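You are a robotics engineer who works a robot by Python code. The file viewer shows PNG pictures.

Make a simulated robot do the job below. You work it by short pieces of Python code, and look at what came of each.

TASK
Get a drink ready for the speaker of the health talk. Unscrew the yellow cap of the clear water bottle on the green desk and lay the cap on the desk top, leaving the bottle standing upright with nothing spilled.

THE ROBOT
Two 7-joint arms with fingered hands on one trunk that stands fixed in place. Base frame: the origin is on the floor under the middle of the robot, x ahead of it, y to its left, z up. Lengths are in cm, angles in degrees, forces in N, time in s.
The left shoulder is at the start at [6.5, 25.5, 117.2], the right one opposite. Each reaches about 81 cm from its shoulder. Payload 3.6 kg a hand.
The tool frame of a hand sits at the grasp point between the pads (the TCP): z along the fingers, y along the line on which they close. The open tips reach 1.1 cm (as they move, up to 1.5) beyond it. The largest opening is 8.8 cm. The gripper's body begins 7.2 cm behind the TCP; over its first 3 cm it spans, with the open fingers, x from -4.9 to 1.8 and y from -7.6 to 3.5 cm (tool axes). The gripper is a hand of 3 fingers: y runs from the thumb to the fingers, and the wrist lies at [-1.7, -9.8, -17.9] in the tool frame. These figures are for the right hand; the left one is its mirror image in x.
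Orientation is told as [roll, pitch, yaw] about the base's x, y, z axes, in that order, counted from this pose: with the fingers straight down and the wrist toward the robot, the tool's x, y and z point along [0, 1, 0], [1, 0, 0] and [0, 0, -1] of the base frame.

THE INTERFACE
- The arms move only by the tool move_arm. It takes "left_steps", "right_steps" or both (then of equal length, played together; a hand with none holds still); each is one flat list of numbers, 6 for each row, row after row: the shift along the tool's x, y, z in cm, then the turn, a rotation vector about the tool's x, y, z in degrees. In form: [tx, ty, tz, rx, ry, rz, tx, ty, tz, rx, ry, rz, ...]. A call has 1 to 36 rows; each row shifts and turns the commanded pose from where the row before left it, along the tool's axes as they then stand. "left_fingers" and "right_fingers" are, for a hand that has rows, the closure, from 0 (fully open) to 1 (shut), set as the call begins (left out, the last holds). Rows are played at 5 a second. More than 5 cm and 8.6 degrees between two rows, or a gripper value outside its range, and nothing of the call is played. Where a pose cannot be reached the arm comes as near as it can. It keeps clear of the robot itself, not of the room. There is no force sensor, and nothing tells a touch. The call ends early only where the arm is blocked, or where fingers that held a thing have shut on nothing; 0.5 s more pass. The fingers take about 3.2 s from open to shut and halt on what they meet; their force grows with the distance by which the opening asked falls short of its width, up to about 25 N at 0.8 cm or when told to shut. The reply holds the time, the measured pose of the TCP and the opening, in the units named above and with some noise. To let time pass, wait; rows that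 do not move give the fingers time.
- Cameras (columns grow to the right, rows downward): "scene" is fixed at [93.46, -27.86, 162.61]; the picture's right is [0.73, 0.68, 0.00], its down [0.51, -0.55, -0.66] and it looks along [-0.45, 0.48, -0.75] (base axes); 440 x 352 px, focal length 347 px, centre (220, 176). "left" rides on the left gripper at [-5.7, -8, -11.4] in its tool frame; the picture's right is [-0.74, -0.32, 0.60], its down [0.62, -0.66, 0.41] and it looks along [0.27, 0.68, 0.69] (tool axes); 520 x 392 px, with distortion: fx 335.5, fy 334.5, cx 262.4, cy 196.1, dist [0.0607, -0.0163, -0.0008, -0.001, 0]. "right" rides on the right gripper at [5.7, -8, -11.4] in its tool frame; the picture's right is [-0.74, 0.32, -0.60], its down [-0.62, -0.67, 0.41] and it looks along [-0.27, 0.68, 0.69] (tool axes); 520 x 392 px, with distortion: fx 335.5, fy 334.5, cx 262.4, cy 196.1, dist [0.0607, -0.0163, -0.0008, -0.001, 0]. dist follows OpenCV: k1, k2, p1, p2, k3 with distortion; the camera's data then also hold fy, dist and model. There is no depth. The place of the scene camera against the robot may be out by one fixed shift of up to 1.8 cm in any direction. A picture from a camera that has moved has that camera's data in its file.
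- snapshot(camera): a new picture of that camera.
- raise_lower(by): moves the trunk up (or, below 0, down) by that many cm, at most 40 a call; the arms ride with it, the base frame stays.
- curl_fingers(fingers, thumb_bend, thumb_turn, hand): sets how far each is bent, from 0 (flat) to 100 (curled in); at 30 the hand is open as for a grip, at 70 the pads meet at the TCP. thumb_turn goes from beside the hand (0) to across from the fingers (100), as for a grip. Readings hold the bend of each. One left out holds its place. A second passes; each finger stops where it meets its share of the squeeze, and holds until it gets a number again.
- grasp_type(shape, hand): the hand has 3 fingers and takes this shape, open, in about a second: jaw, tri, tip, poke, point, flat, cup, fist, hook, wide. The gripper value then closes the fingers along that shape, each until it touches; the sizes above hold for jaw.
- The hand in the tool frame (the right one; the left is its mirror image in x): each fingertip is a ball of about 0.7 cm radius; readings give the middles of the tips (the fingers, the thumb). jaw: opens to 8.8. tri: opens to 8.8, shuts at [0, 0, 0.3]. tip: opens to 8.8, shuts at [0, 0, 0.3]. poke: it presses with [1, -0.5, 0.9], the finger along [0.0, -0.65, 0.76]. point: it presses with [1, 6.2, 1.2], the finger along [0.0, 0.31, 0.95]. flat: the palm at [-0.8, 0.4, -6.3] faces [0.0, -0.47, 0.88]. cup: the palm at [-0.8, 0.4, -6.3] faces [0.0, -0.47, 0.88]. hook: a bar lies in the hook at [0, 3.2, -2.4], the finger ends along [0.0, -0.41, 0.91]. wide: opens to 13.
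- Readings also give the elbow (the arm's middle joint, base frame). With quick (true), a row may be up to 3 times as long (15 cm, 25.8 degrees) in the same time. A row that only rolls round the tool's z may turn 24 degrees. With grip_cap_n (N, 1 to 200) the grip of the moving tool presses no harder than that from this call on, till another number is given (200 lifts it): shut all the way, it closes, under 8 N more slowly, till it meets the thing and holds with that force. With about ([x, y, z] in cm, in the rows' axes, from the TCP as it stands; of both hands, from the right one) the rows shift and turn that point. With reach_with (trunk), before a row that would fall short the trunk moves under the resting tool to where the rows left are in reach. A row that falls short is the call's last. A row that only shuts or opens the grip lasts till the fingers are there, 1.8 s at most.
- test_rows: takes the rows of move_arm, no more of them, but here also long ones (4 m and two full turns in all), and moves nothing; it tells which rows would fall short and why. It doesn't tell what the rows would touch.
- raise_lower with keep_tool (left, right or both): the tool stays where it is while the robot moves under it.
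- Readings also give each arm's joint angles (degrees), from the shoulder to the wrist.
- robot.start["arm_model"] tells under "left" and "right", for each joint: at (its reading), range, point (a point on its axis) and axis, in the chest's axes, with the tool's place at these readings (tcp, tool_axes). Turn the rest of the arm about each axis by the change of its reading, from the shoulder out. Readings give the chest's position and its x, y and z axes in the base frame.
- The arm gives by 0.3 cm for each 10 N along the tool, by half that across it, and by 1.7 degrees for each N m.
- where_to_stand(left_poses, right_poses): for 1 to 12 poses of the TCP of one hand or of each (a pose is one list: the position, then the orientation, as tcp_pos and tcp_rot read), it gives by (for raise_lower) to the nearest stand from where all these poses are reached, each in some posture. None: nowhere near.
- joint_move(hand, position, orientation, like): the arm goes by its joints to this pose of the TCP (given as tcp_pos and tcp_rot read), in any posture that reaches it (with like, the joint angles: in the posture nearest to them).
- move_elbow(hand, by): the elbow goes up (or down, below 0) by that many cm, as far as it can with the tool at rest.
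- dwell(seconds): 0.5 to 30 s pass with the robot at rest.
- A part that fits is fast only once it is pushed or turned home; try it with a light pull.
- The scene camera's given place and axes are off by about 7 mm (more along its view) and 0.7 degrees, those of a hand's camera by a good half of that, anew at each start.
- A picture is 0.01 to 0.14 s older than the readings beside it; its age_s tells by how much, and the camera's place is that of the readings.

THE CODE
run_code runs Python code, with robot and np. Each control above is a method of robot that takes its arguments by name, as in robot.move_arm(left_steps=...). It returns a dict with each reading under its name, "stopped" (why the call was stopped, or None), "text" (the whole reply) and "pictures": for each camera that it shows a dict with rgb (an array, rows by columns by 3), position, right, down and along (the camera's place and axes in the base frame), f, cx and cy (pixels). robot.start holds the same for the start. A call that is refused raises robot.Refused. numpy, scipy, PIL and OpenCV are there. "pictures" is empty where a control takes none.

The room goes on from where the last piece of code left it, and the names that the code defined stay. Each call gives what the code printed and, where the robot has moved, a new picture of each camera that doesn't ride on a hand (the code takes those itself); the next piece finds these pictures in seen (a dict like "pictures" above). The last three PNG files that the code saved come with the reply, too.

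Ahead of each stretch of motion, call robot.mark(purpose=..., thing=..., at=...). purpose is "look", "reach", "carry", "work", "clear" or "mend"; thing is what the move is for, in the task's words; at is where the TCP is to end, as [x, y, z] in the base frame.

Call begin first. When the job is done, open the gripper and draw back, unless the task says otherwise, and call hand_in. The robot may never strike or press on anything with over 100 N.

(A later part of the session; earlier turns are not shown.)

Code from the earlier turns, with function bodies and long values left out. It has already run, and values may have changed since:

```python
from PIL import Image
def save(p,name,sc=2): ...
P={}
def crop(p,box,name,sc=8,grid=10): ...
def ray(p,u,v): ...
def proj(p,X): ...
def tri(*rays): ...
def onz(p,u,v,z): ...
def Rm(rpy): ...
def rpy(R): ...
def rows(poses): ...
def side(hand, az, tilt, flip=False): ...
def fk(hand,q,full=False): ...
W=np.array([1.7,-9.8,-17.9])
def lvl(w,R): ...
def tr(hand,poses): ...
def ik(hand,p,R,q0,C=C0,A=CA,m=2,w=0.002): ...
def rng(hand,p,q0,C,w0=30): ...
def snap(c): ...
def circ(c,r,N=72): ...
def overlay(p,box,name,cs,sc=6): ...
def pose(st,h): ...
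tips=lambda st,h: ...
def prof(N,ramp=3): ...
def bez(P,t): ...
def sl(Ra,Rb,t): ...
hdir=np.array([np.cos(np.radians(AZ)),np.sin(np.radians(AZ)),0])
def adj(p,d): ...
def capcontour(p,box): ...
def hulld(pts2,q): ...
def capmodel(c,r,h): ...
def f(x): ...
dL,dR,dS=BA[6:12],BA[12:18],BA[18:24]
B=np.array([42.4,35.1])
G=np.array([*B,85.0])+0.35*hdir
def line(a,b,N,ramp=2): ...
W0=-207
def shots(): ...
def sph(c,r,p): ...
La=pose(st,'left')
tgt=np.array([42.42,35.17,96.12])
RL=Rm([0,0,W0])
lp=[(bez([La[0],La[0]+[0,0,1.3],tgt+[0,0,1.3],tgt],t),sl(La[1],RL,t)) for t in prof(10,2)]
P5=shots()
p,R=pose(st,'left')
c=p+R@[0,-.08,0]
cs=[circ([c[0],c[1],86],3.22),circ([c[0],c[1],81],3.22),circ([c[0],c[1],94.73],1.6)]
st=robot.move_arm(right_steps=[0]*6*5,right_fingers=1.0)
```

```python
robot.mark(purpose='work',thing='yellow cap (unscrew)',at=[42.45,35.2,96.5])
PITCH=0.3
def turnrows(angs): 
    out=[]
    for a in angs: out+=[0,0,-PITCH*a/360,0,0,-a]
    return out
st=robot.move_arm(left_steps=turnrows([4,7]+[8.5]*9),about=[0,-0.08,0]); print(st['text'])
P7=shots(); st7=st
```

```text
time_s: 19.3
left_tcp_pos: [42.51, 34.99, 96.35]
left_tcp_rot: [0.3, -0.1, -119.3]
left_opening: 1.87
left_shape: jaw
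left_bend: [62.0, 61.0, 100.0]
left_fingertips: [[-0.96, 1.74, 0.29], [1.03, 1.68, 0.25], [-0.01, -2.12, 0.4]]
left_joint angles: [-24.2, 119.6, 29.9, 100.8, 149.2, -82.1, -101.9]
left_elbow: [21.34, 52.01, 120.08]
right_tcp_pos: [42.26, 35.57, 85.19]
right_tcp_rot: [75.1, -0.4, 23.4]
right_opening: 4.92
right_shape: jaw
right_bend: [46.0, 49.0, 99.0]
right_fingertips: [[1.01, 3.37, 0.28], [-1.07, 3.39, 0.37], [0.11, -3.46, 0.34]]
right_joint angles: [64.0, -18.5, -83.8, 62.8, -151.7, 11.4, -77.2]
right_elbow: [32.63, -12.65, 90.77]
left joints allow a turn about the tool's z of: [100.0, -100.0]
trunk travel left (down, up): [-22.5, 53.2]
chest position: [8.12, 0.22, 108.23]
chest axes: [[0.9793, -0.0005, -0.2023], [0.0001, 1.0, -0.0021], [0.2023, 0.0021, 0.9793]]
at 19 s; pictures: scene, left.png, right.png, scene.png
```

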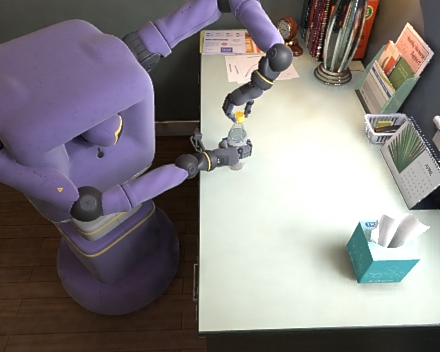

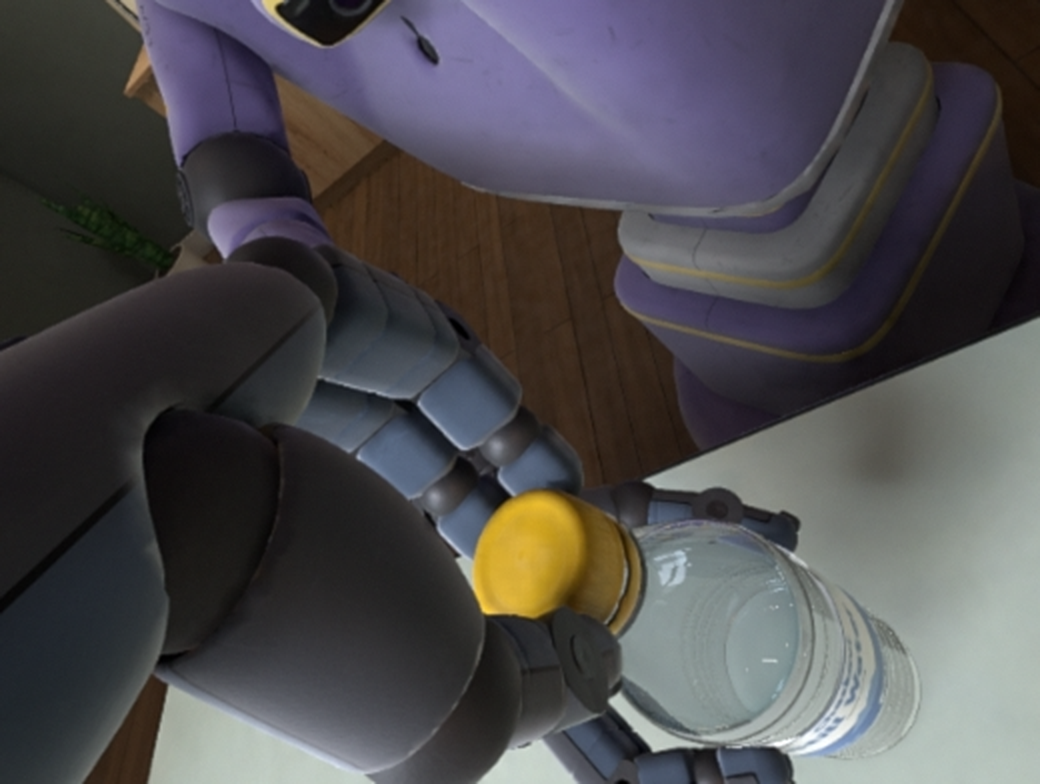

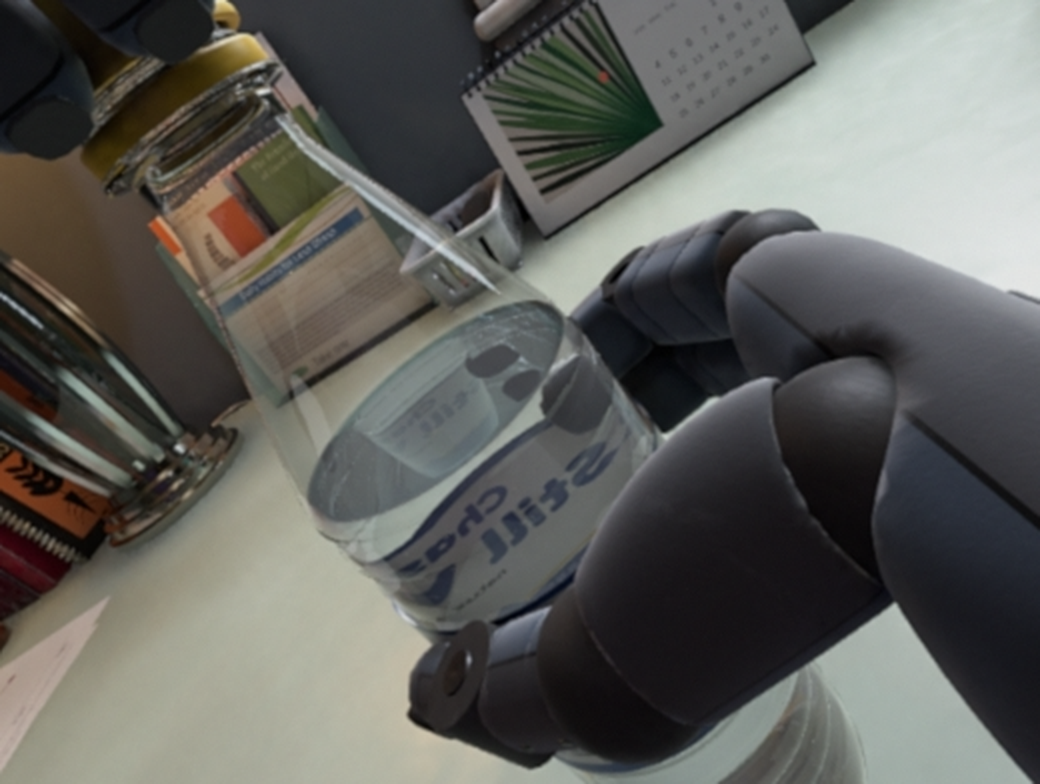

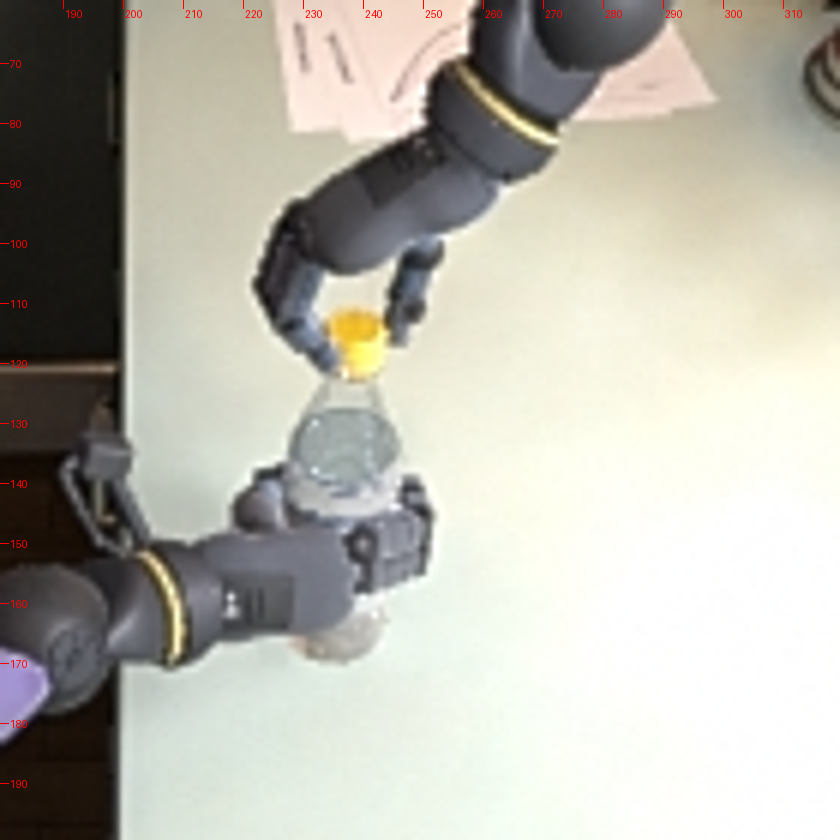

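```python
rw=turnrows([6]+[8.5]*27+[5])
tt=robot.test_rows(left_steps=rw,about=[0,-0.08,0])['text']; print(tt)
if 'fall short' not in tt:
    st=robot.move_arm(left_steps=rw,about=[0,-0.08,0]); print(st['text'])
    P8=shots(); st8=st
```

```text
every row is in reach
left fingertips at the last pose, as now bent (base frame): [[42.5, 37.2, 96.3], [40.8, 36.2, 96.3], [43.7, 33.5, 96.3]]
time_s: 25.6
left_tcp_pos: [42.59, 35.22, 96.75]
left_tcp_rot: [-0.1, 0.2, 121.5]
left_opening: 1.88
left_shape: jaw
left_bend: [61.0, 60.0, 100.0]
left_fingertips: [[-0.96, 1.74, 0.29], [1.03, 1.68, 0.25], [-0.09, -2.04, 0.22]]
left_joint angles: [-23.8, 142.3, 31.9, 115.7, 116.6, -97.2, 170.1]
left_elbow: [26.47, 43.08, 127.42]
right_tcp_pos: [42.26, 35.55, 85.17]
right_tcp_rot: [74.9, -0.1, 23.3]
right_opening: 4.93
right_shape: jaw
right_bend: [46.0, 49.0, 99.0]
right_fingertips: [[1.01, 3.37, 0.28], [-1.07, 3.39, 0.37], [0.11, -3.48, 0.39]]
right_joint angles: [63.9, -18.6, -83.9, 62.5, -151.6, 11.3, -77.2]
right_elbow: [32.24, -12.75, 90.74]
left joints allow a turn about the tool's z of: [340.0, -10.0]
trunk travel left (down, up): [-22.5, 53.2]
chest position: [8.1, 0.16, 108.28]
chest axes: [[0.9795, -0.0003, -0.2015], [0.0, 1.0, -0.0014], [0.2015, 0.0014, 0.9795]]
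at 26 s; pictures: scene, left.png, right.png, scene.png
```

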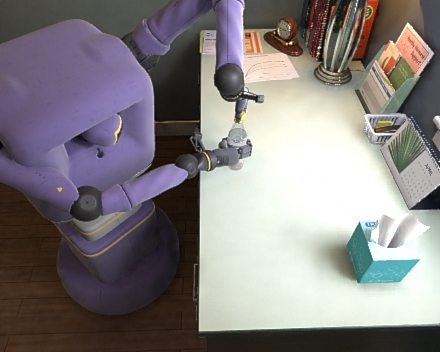

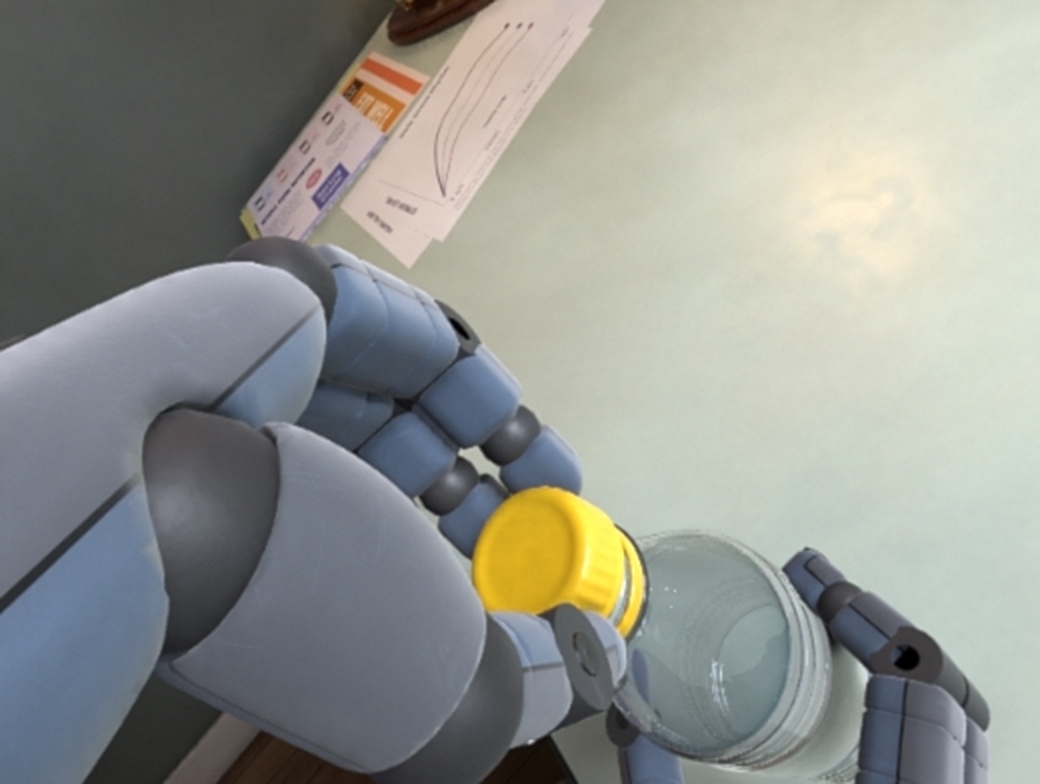

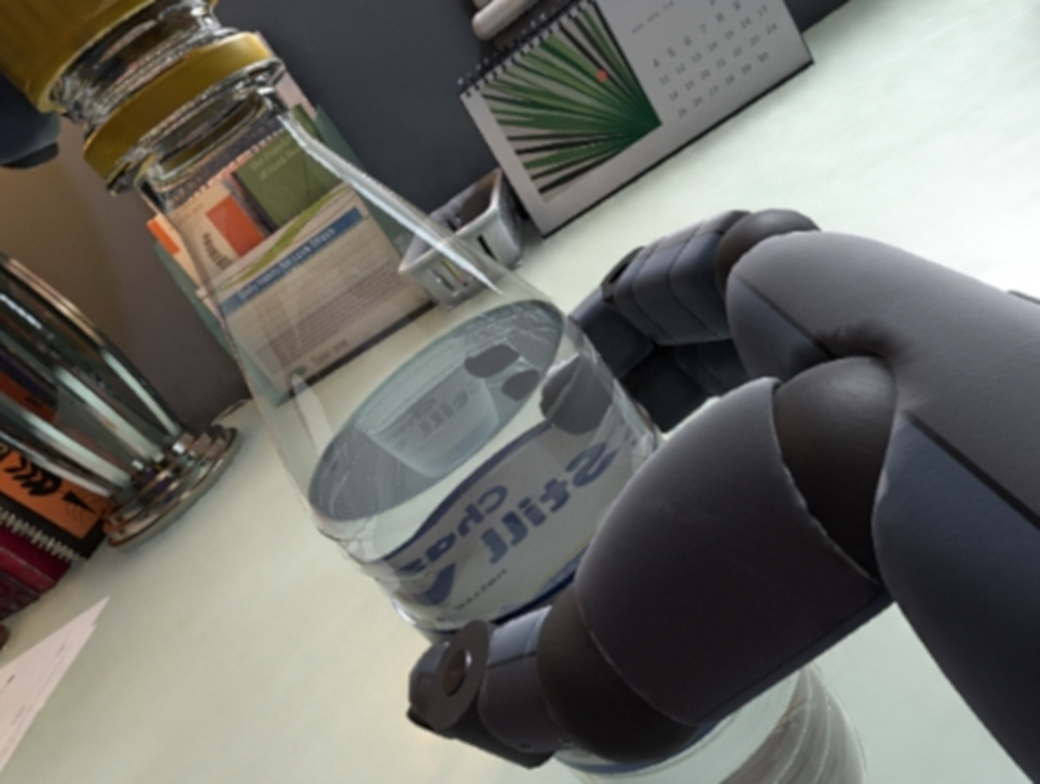

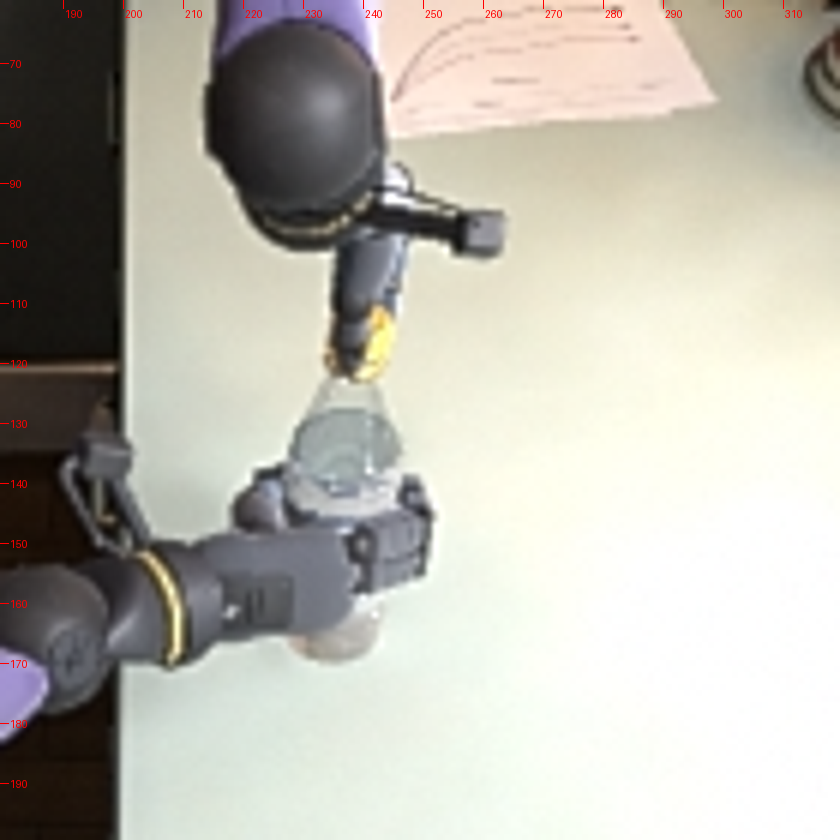

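```python
robot.mark(purpose='work',thing='yellow cap (light pull to lift it off)',at=[42.6,35.2,97.15])
st=robot.move_arm(left_steps=[0,0,-0.2,0,0,0]*2); print(st['text'])
P9=shots(); st9=st
a=crop(P8['right'],(0,0,170,140),'a.png',4);b=crop(P9['right'],(0,0,170,140),'a.png',4)
c=crop(P8['left'],(210,210,380,350),'a.png',4);d=crop(P9['left'],(210,210,380,350),'a.png',4)
Image.fromarray(np.vstack([np.hstack([a,b]),np.hstack([c,d])])).save('a.png')
```

```text
time_s: 26.3
left_tcp_pos: [42.63, 35.31, 97.15]
left_tcp_rot: [-0.1, 0.4, 121.3]
left_opening: 1.88
left_shape: jaw
left_bend: [61.0, 60.0, 100.0]
left_fingertips: [[-0.96, 1.74, 0.29], [1.03, 1.68, 0.25], [-0.09, -2.04, 0.22]]
left_joint angles: [-23.2, 142.1, 31.9, 115.8, 116.7, -97.6, 169.7]
left_elbow: [26.34, 43.28, 127.8]
right_tcp_pos: [42.26, 35.56, 85.17]
right_tcp_rot: [74.9, -0.1, 23.3]
right_opening: 4.93
right_shape: jaw
right_bend: [46.0, 49.0, 99.0]
right_fingertips: [[1.01, 3.37, 0.28], [-1.07, 3.39, 0.37], [0.11, -3.48, 0.39]]
right_joint angles: [63.9, -18.6, -83.9, 62.5, -151.6, 11.3, -77.2]
right_elbow: [32.24, -12.75, 90.74]
left joints allow a turn about the tool's z of: [340.0, -10.0]
trunk travel left (down, up): [-22.5, 53.2]
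chest position: [8.09, 0.17, 108.28]
chest axes: [[0.9795, -0.0003, -0.2014], [0.0, 1.0, -0.0015], [0.2014, 0.0015, 0.9795]]
at 26 s; pictures: scene, right.png, scene.png, a.png
```

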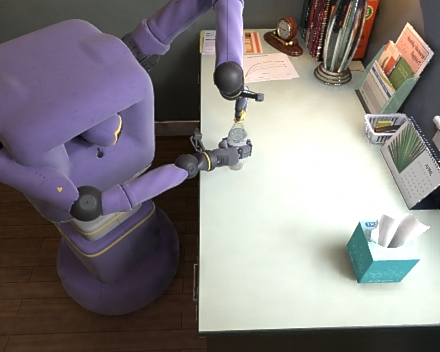

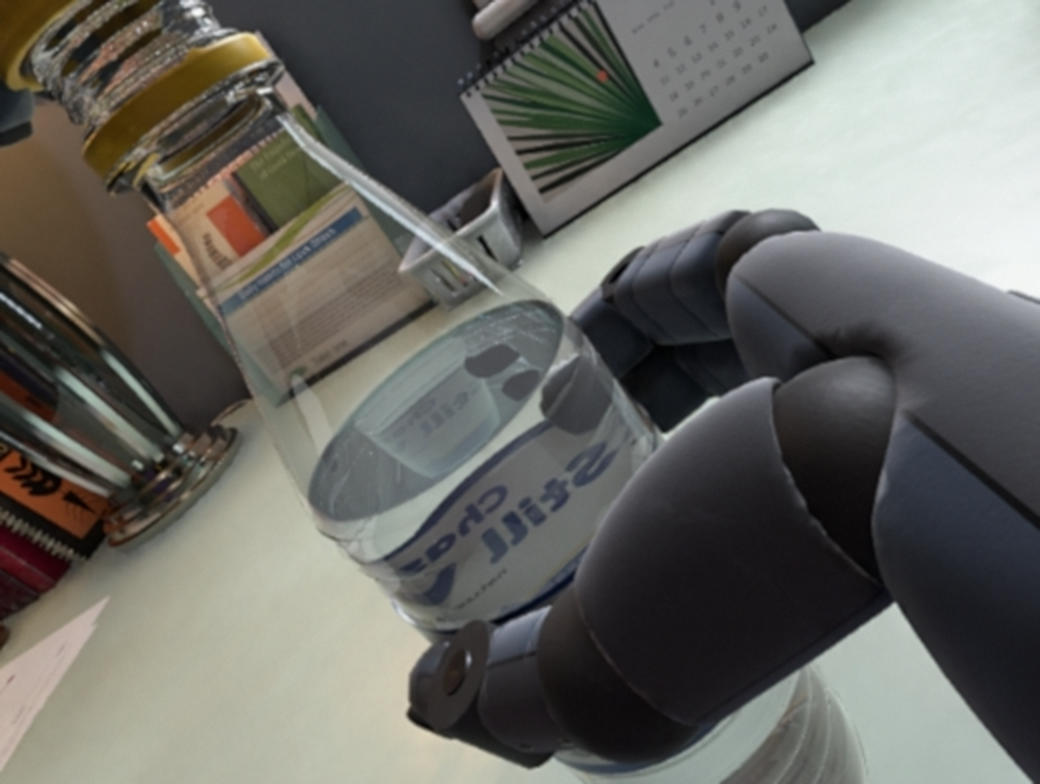

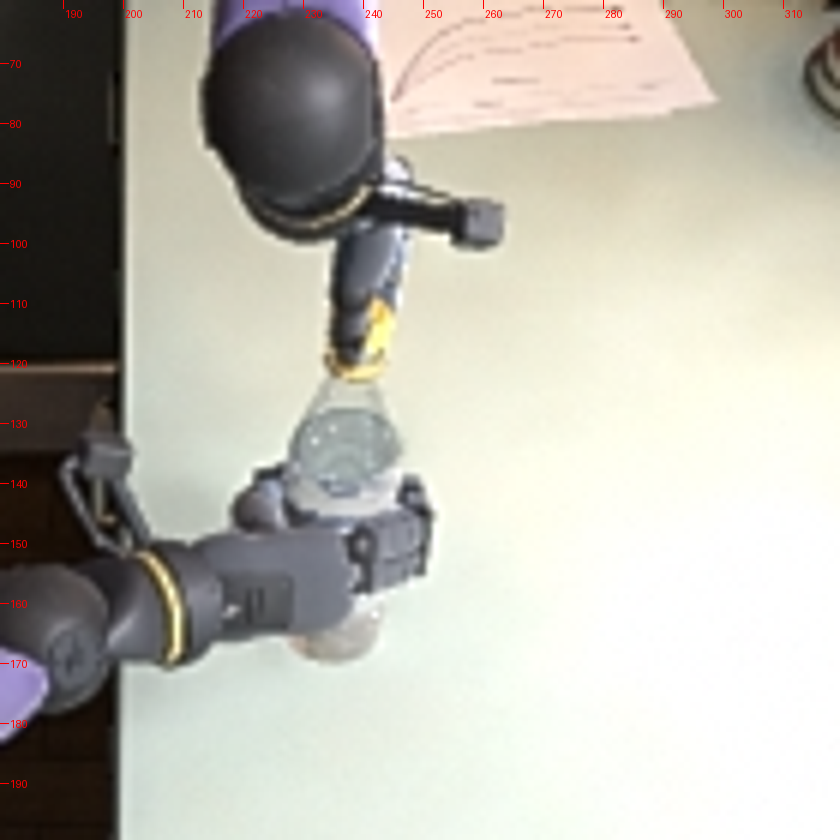

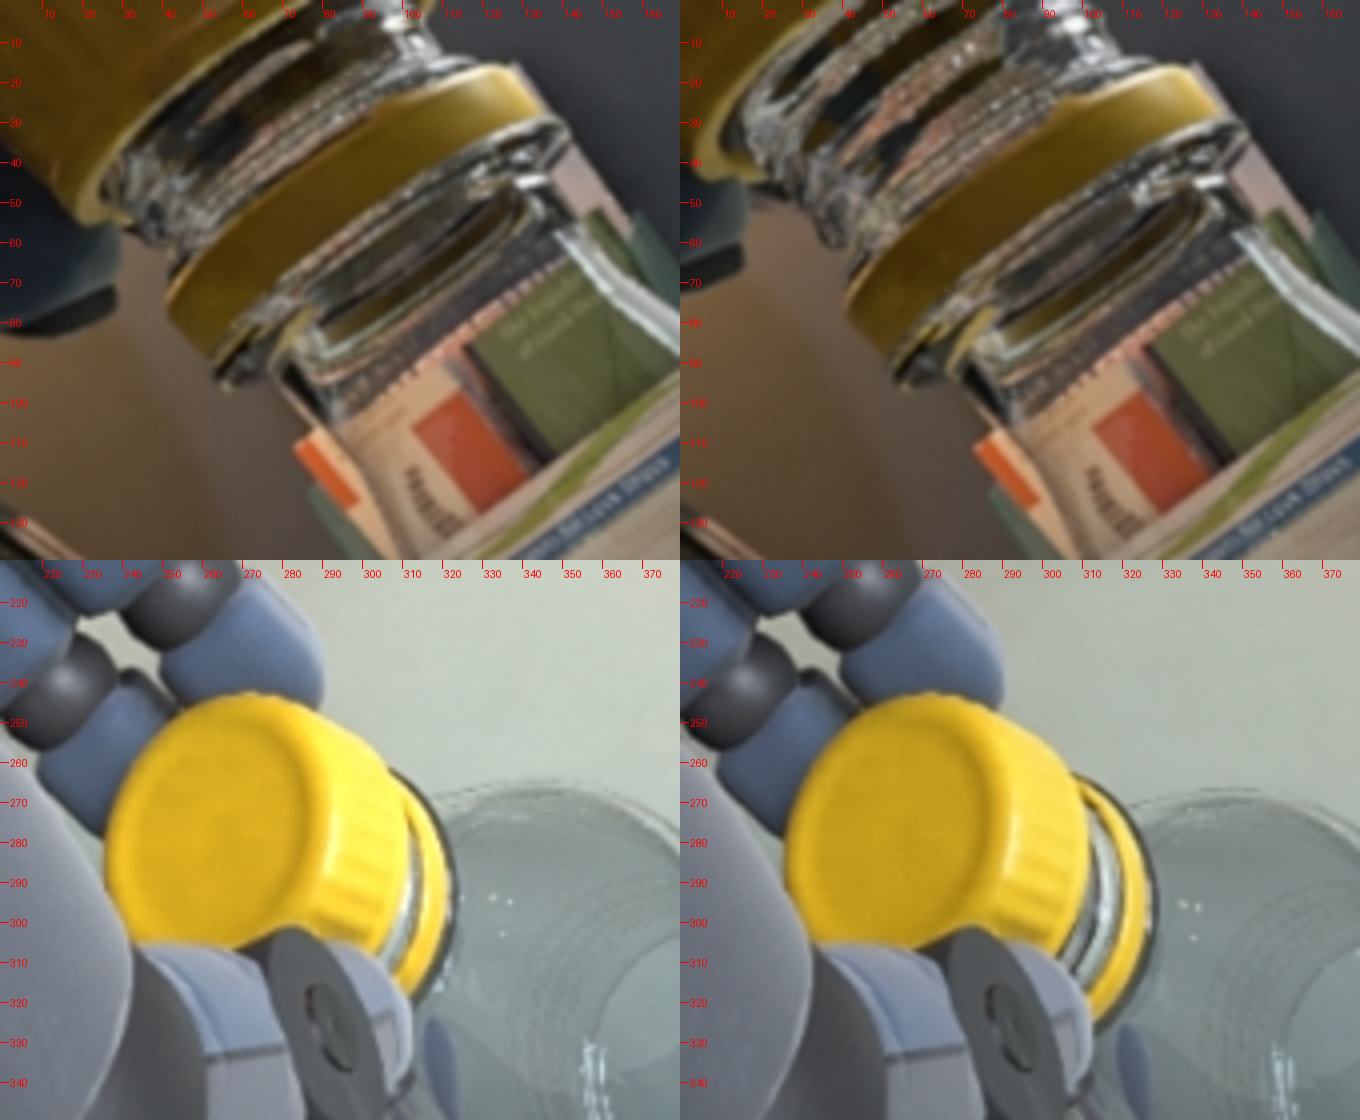

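```python
La=pose(st,'left'); S=np.array([43.5,55.5,76.2]); RS=Rm([0,0,70])
ctrl=[La[0],La[0]+[0,0,7],La[0]+[0,4,7],[S[0],S[1],102],[S[0],S[1],92],S]
tt_=np.linspace(0,1,400); cur=np.array([bez(ctrl,t) for t in tt_]); arc=np.r_[0,np.cumsum(np.linalg.norm(np.diff(cur,axis=0),axis=1))]
v=np.array([.7,1.3,2,2.6]+[3]*9+[2.6,2,1.4,.9,.5,.25]); u=np.r_[0,np.cumsum(v)/v.sum()]
sm=lambda x:(lambda y:y*y*(3-2*y))(np.clip(x,0,1))
lp=[(bez(ctrl,np.interp(a*arc[-1],arc,tt_)),sl(La[1],RS,sm((a-.04)/.88))) for a in u]
for p,R in lp:
    cam=p+R@[-5.7,-8,-11.4]; w=p+R@W
    print(p,'cam',round(np.linalg.norm(cam[:2]-B),1),round(cam[2],1),'wrist',round(np.linalg.norm(w[:2]-B),1),round(w[2],1))
tt=robot.test_rows(left_steps=rows(lp))['text']; print(tt, proj(P['scene'],S))
if 'fall short' not in tt:
    robot.mark(purpose='carry',thing='yellow cap, onto the desk top',at=list(map(float,S)))
    st=robot.move_arm(left_steps=rows(lp)); print(st['text'])
    P10=shots(); st10=st
```

```text
[42.63 35.31 97.15] cam 9.9 108.6 wrist 9.7 115.1
[42.63 35.33 97.87] cam 9.9 109.3 wrist 9.7 115.8
[42.63 35.51 99.19] cam 9.8 110.7 wrist 9.5 117.2
[ 42.65  36.43 100.99] cam 9.5 112.5 wrist 8.7 119.0
[ 42.73  38.77 102.16] cam 9.1 113.6 wrist 6.6 120.1
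[ 42.85  41.84 102.15] cam 9.2 113.6 wrist 4.1 120.1
[ 42.98  44.8  101.35] cam 9.6 112.8 wrist 2.3 119.3
[43.11 47.54 99.97] cam 10.2 111.4 wrist 3.0 117.9
[43.22 49.95 98.07] cam 10.9 109.5 wrist 5.0 116.0
[43.32 51.93 95.72] cam 11.4 107.2 wrist 7.0 113.6
[43.39 53.4  93.03] cam 11.6 104.4 wrist 8.8 110.9
[43.44 54.4  90.12] cam 11.7 101.5 wrist 10.2 108.0
[43.47 55.   87.1 ] cam 11.7 98.5 wrist 11.3 105.0
[43.49 55.32 84.04] cam 11.6 95.4 wrist 12.0 101.9
[43.5  55.45 81.38] cam 11.5 92.8 wrist 12.3 99.3
[43.5  55.49 79.33] cam 11.5 90.7 wrist 12.4 97.2
[43.5  55.5  77.89] cam 11.5 89.3 wrist 12.4 95.8
[43.5  55.5  76.97] cam 11.5 88.4 wrist 12.4 94.9
[43.5  55.5  76.46] cam 11.5 87.9 wrist 12.4 94.4
[43.5 55.5 76.2] cam 11.5 87.6 wrist 12.4 94.1
every row is in reach
left fingertips at the last pose, as now bent (base frame): [[44.9, 56.8, 75.8], [43.0, 57.5, 75.8], [42.8, 53.5, 75.9]] [[274.65 136.96]]
time_s: 30.4
left_tcp_pos: [43.43, 55.66, 76.24]
left_tcp_rot: [0.3, 0.0, 69.9]
left_opening: 1.88
left_shape: jaw
left_bend: [61.0, 60.0, 100.0]
left_fingertips: [[-0.96, 1.74, 0.29], [1.03, 1.68, 0.25], [0.02, -2.12, 0.22]]
left_joint angles: [-31.5, 102.8, 8.9, 112.6, 45.4, -67.9, 119.8]
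left_elbow: [16.6, 55.86, 111.42]
right_tcp_pos: [42.26, 35.55, 85.18]
right_tcp_rot: [75.0, -0.1, 23.3]
right_opening: 4.93
right_shape: jaw
right_bend: [46.0, 49.0, 100.0]
right_fingertips: [[1.01, 3.37, 0.28], [-1.07, 3.39, 0.37], [-0.02, -3.57, 0.36]]
right_joint angles: [63.9, -18.5, -83.9, 62.6, -151.6, 11.3, -77.2]
right_elbow: [32.06, -12.57, 90.73]
left joints allow a turn about the tool's z of: [360.0, -130.0]
trunk travel left (down, up): [-22.5, 53.2]
chest position: [8.01, 0.23, 108.36]
chest axes: [[0.9796, -0.0004, -0.2011], [0.0, 1.0, -0.002], [0.2011, 0.002, 0.9796]]
at 30 s; pictures: scene, left.png, right.png, scene.png
```

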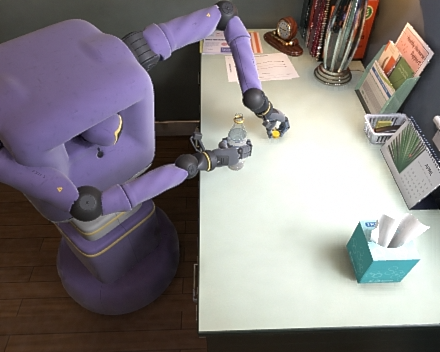

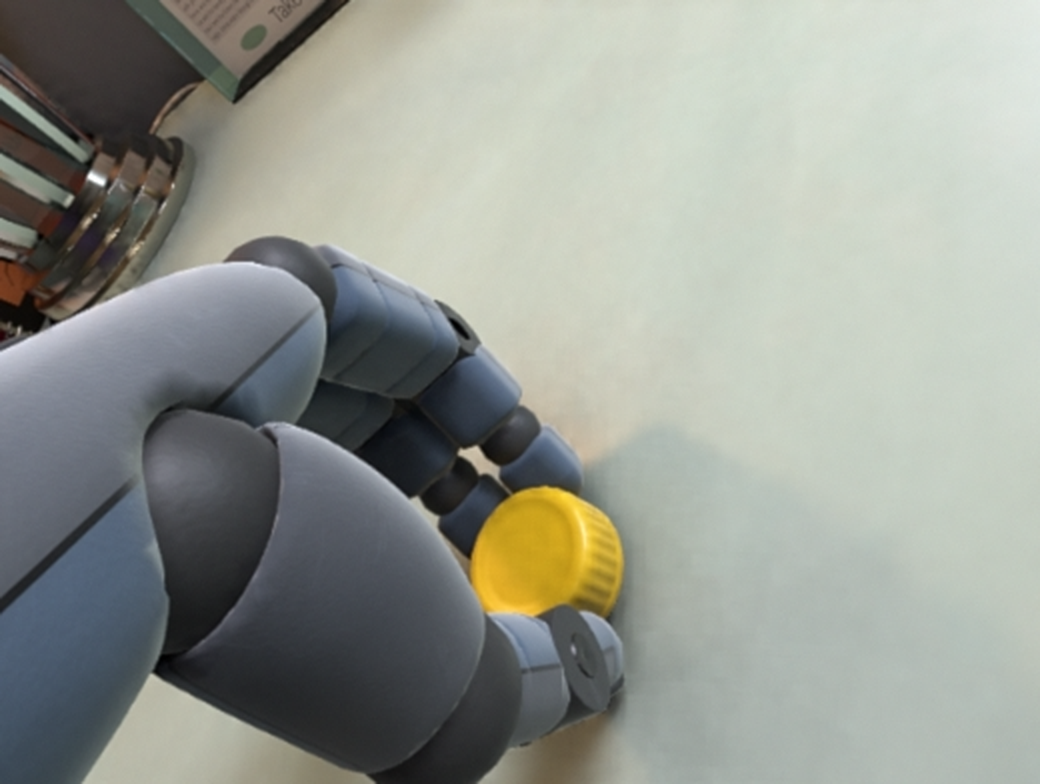

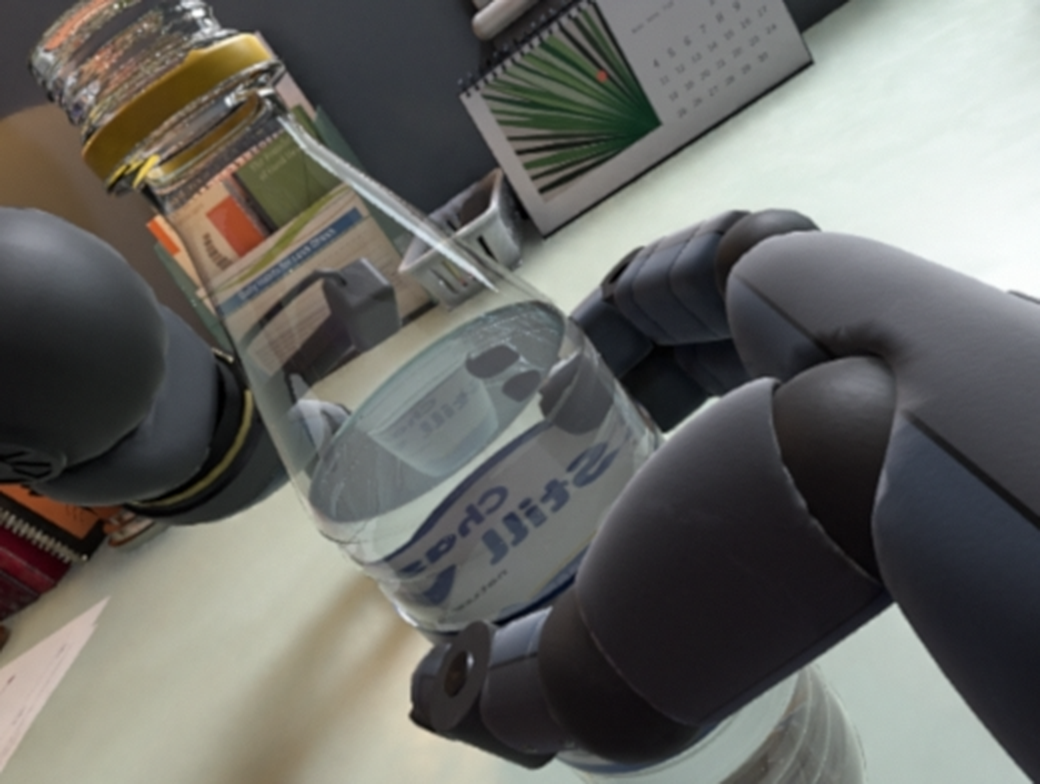

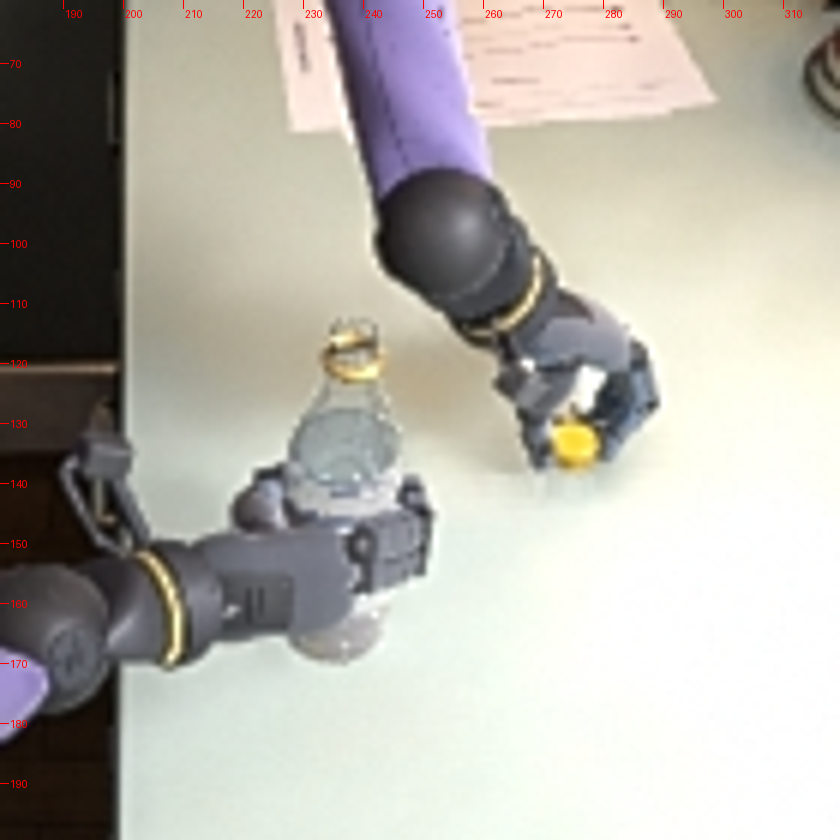

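```python
robot.mark(purpose='clear',thing='yellow cap and water bottle',at=list(map(float,S)))
st=robot.move_arm(left_steps=[0]*6*2,right_steps=[0]*6*2,left_fingers=0.45,right_fingers=0.0); print(st['text'])
P11=shots(); st11=st
```

```text
time_s: 32.5
left_tcp_pos: [43.42, 55.49, 76.13]
left_tcp_rot: [0.3, 0.1, 70.0]
left_opening: 4.97
left_shape: jaw
left_bend: [49.0, 47.0, 100.0]
left_fingertips: [[-1.04, 3.15, 0.31], [1.03, 3.17, 0.26], [0.02, -3.6, 0.33]]
left_joint angles: [-32.1, 103.0, 9.1, 112.4, 45.4, -67.6, 120.1]
left_elbow: [16.53, 56.13, 111.42]
right_tcp_pos: [42.26, 35.55, 85.2]
right_tcp_rot: [75.0, -0.2, 23.3]
right_opening: 8.78
right_shape: jaw
right_bend: [30.0, 33.0, 97.0]
right_fingertips: [[1.02, 5.06, 0.4], [-0.92, 5.14, 0.36], [-0.04, -5.24, 0.14]]
right_joint angles: [64.0, -18.6, -83.9, 62.5, -151.5, 11.2, -77.2]
right_elbow: [32.06, -12.57, 90.73]
left joints allow a turn about the tool's z of: [360.0, -130.0]
right joints allow a turn about the tool's z of: [50.0, -30.0]
trunk travel left (down, up): [-22.5, 53.2]
chest position: [8.0, 0.2, 108.37]
chest axes: [[0.9796, -0.0003, -0.201], [0.0, 1.0, -0.0017], [0.201, 0.0017, 0.9796]]
at 32 s; pictures: scene, left.png, right.png, scene.png
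```

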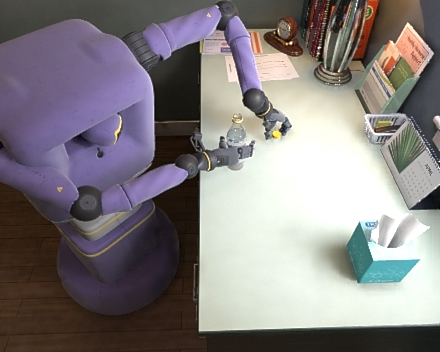

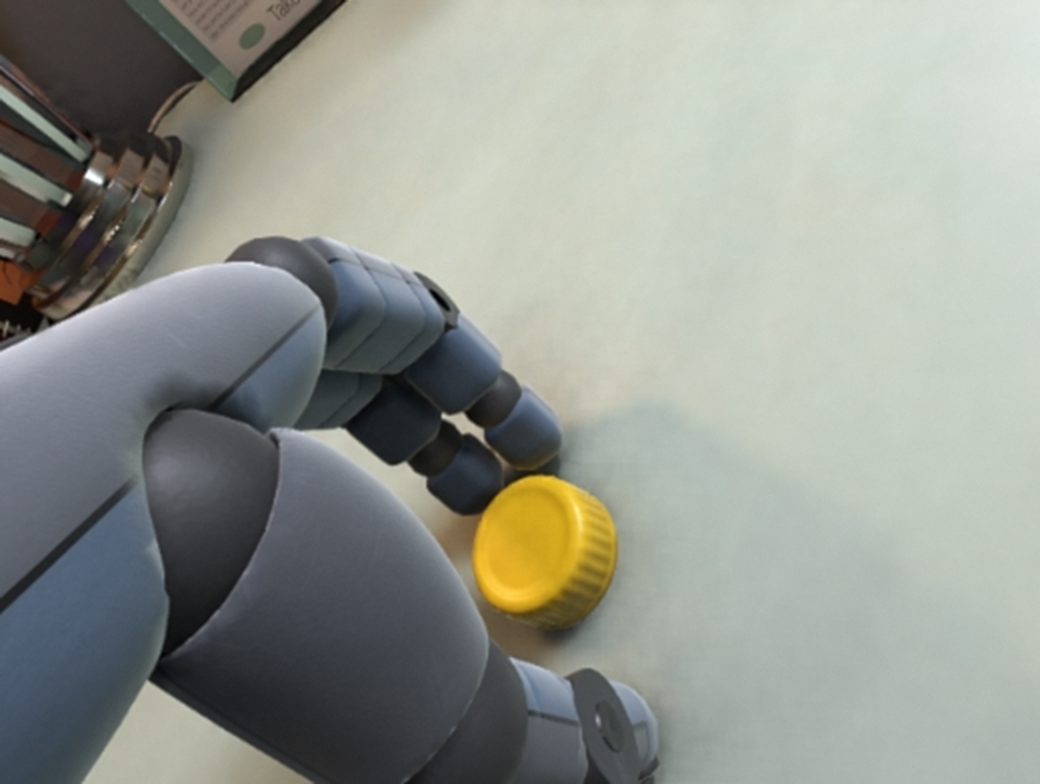

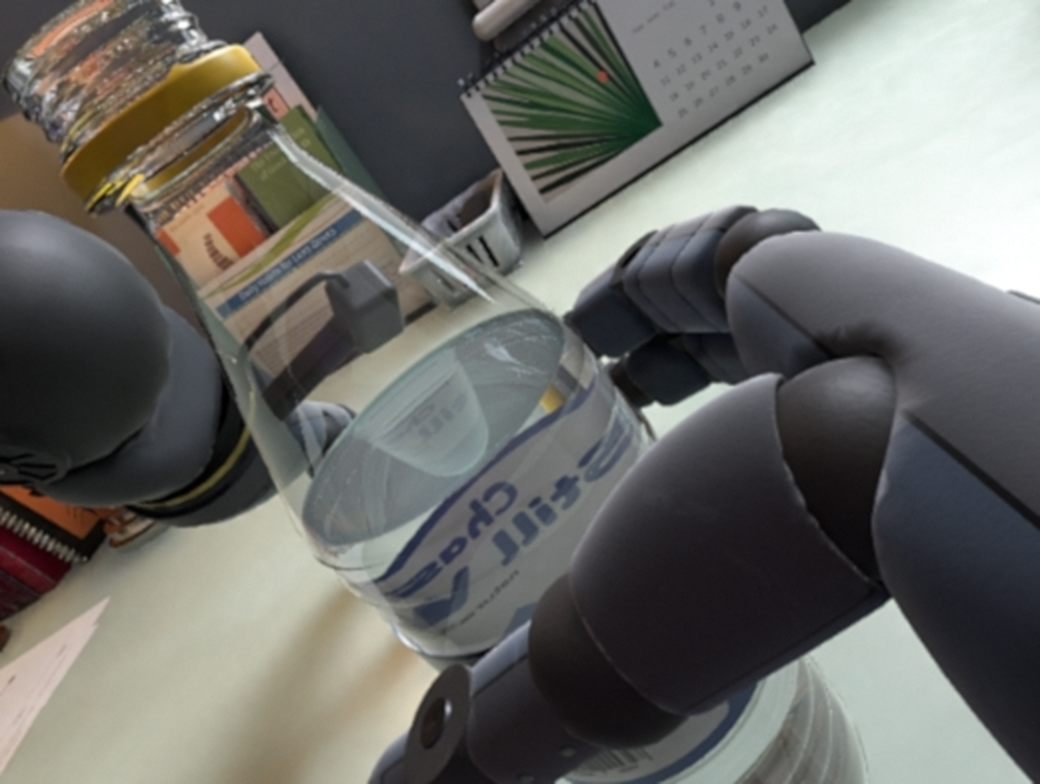

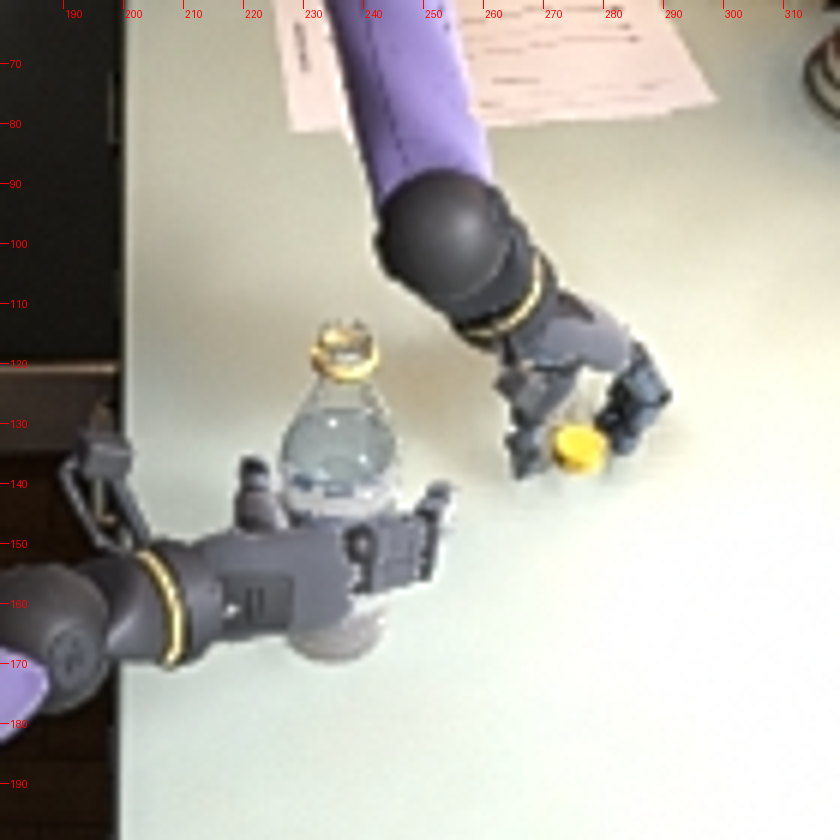

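```python
La=pose(st,'left');Ra=pose(st,'right'); T=prof(11,3)
lp=[(bez([La[0],La[0]+[0,0,9],La[0]+[-2,4,20]],t),La[1]) for t in T]
rp=[(bez([Ra[0],Ra[0]-9*hdir-0.5*Ra[1][:,1],Ra[0]-16*hdir+[0,0,5]],t),Ra[1]) for t in T]
tt=robot.test_rows(left_steps=rows(lp),right_steps=rows(rp))['text']; print(tt)
if 'fall short' not in tt:
    robot.mark(purpose='clear',thing='yellow cap and water bottle',at=list(map(float,lp[-1][0])))
    st=robot.move_arm(left_steps=rows(lp),right_steps=rows(rp),left_fingers=0.0); print(st['text'])
    P12=shots()
    Image.fromarray(np.hstack([P['scene']['rgb'],P12['scene']['rgb']])).resize((1760,704),Image.LANCZOS).save('a.png')
```

```text
every row is in reach
left fingertips at the last pose, as now bent (base frame): [[43.4, 62.0, 95.8], [41.5, 62.7, 95.8], [40.1, 56.1, 95.8]]
right fingertips at the last pose, as now bent (base frame): [[52.9, 23.2, 91.0], [53.2, 22.7, 89.0], [43.7, 18.6, 90.0]]
time_s: 35.2
left_tcp_pos: [41.27, 59.44, 96.02]
left_tcp_rot: [0.4, 0.1, 70.0]
left_opening: 8.22
left_shape: jaw
left_bend: [30.0, 35.0, 97.0]
left_fingertips: [[-0.98, 5.04, 0.32], [1.02, 5.1, 0.38], [-0.02, -5.22, 0.13]]
left_joint angles: [25.1, 120.9, -25.7, 115.0, 74.8, -68.2, 94.5]
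left_elbow: [8.65, 52.7, 123.18]
right_tcp_pos: [48.45, 20.5, 89.93]
right_tcp_rot: [75.0, -0.1, 23.3]
right_opening: 8.78
right_shape: jaw
right_bend: [30.0, 33.0, 97.0]
right_fingertips: [[1.02, 5.06, 0.4], [-0.92, 5.14, 0.36], [-0.04, -5.24, 0.14]]
right_joint angles: [77.7, 9.2, -88.0, 88.8, -138.0, 10.2, -74.4]
right_elbow: [38.32, -27.86, 95.38]
left joints allow a turn about the tool's z of: [150.0, -130.0]
right joints allow a turn about the tool's z of: [130.0, -90.0]
trunk travel left (down, up): [-22.5, 53.2]
chest position: [8.07, 0.34, 108.19]
chest axes: [[0.9794, -0.0003, -0.2019], [0.0, 1.0, -0.0015], [0.2019, 0.0014, 0.9794]]
at 35 s; pictures: scene, right.png, scene.png, a.png
```

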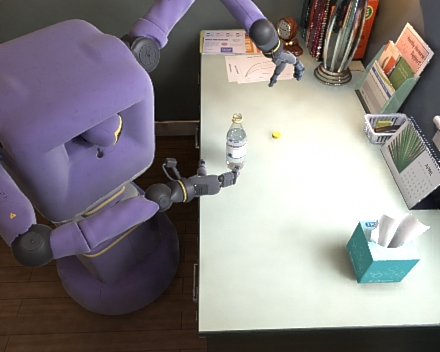

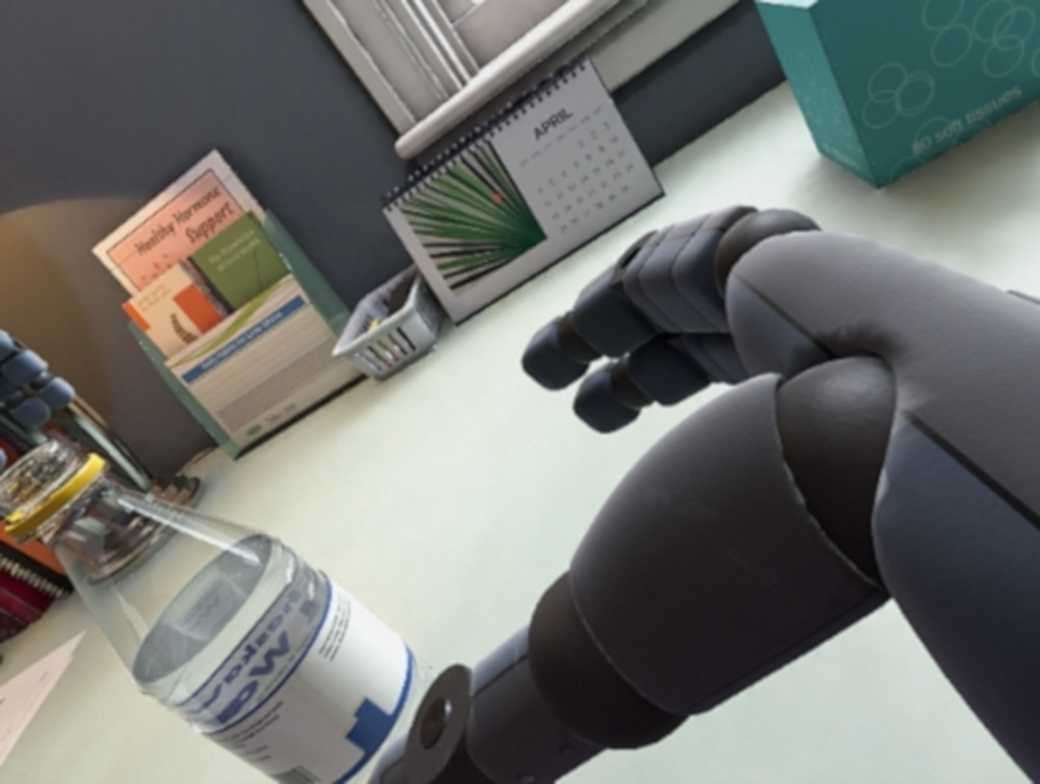

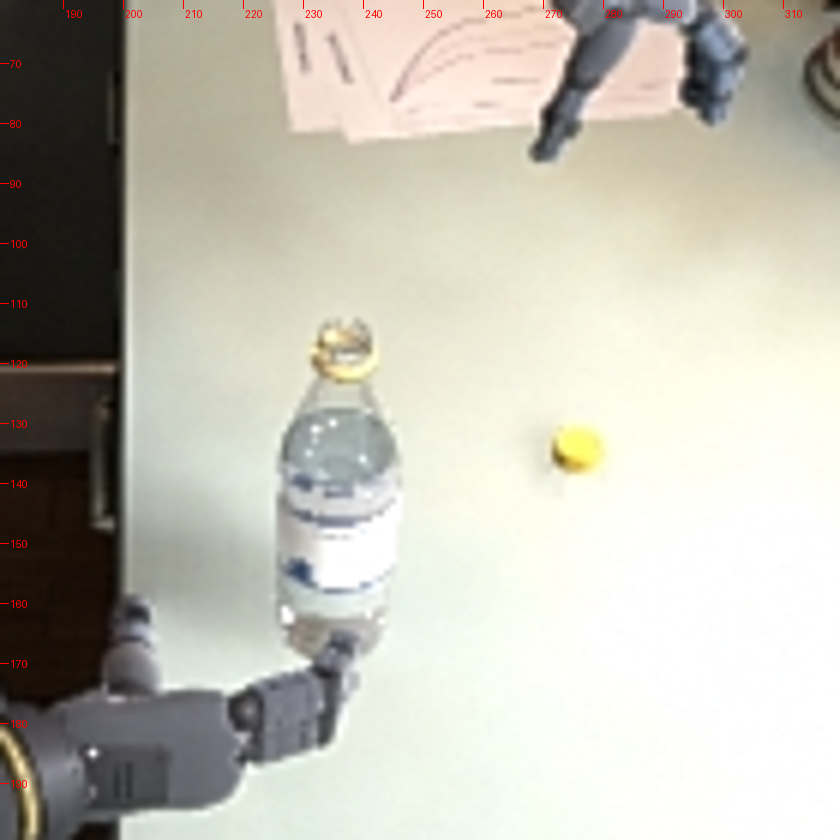

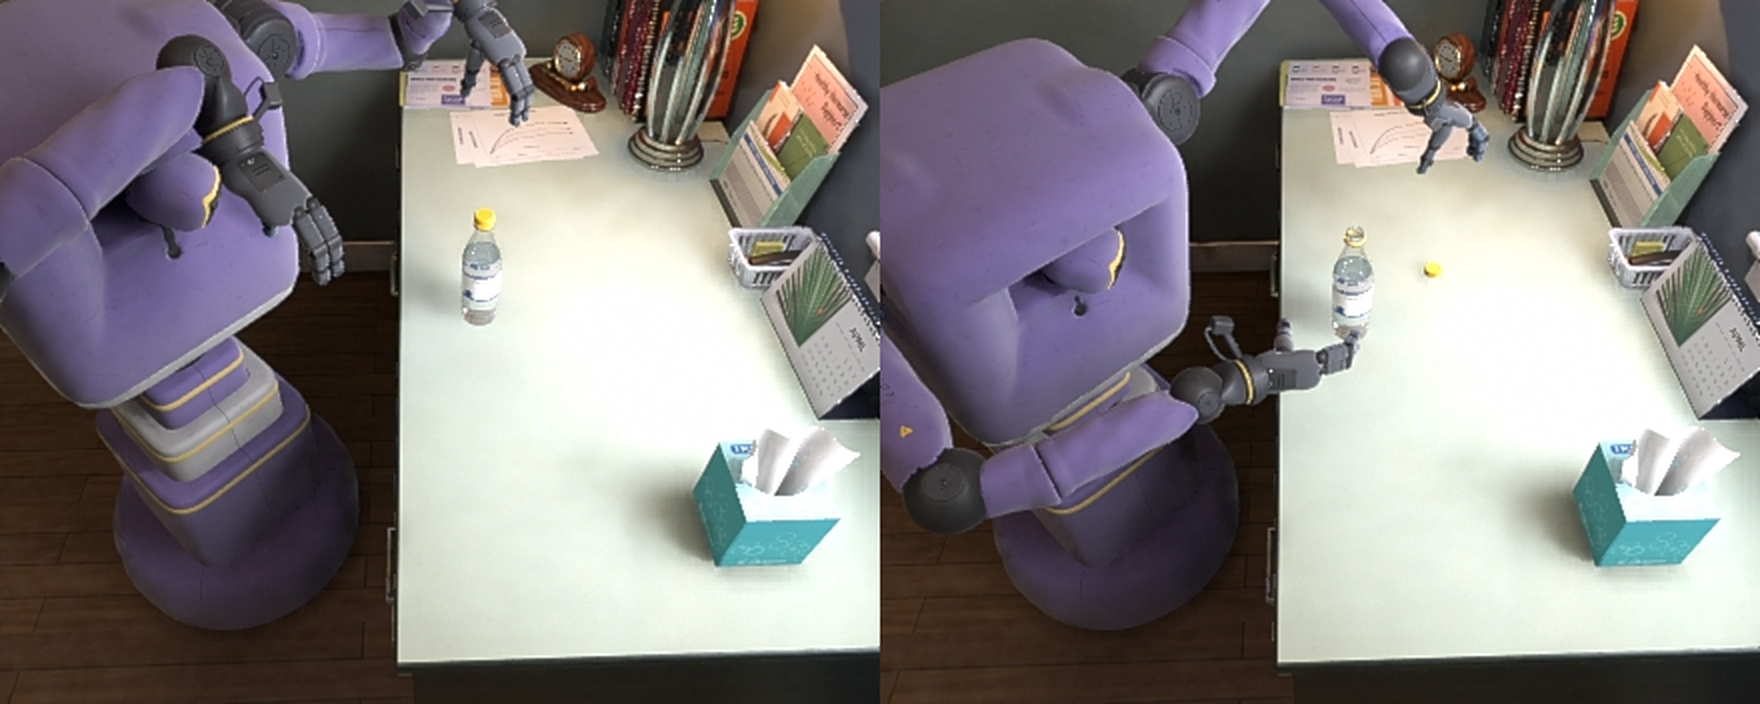

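Request:
hand_in()

```text
Handed in.
```

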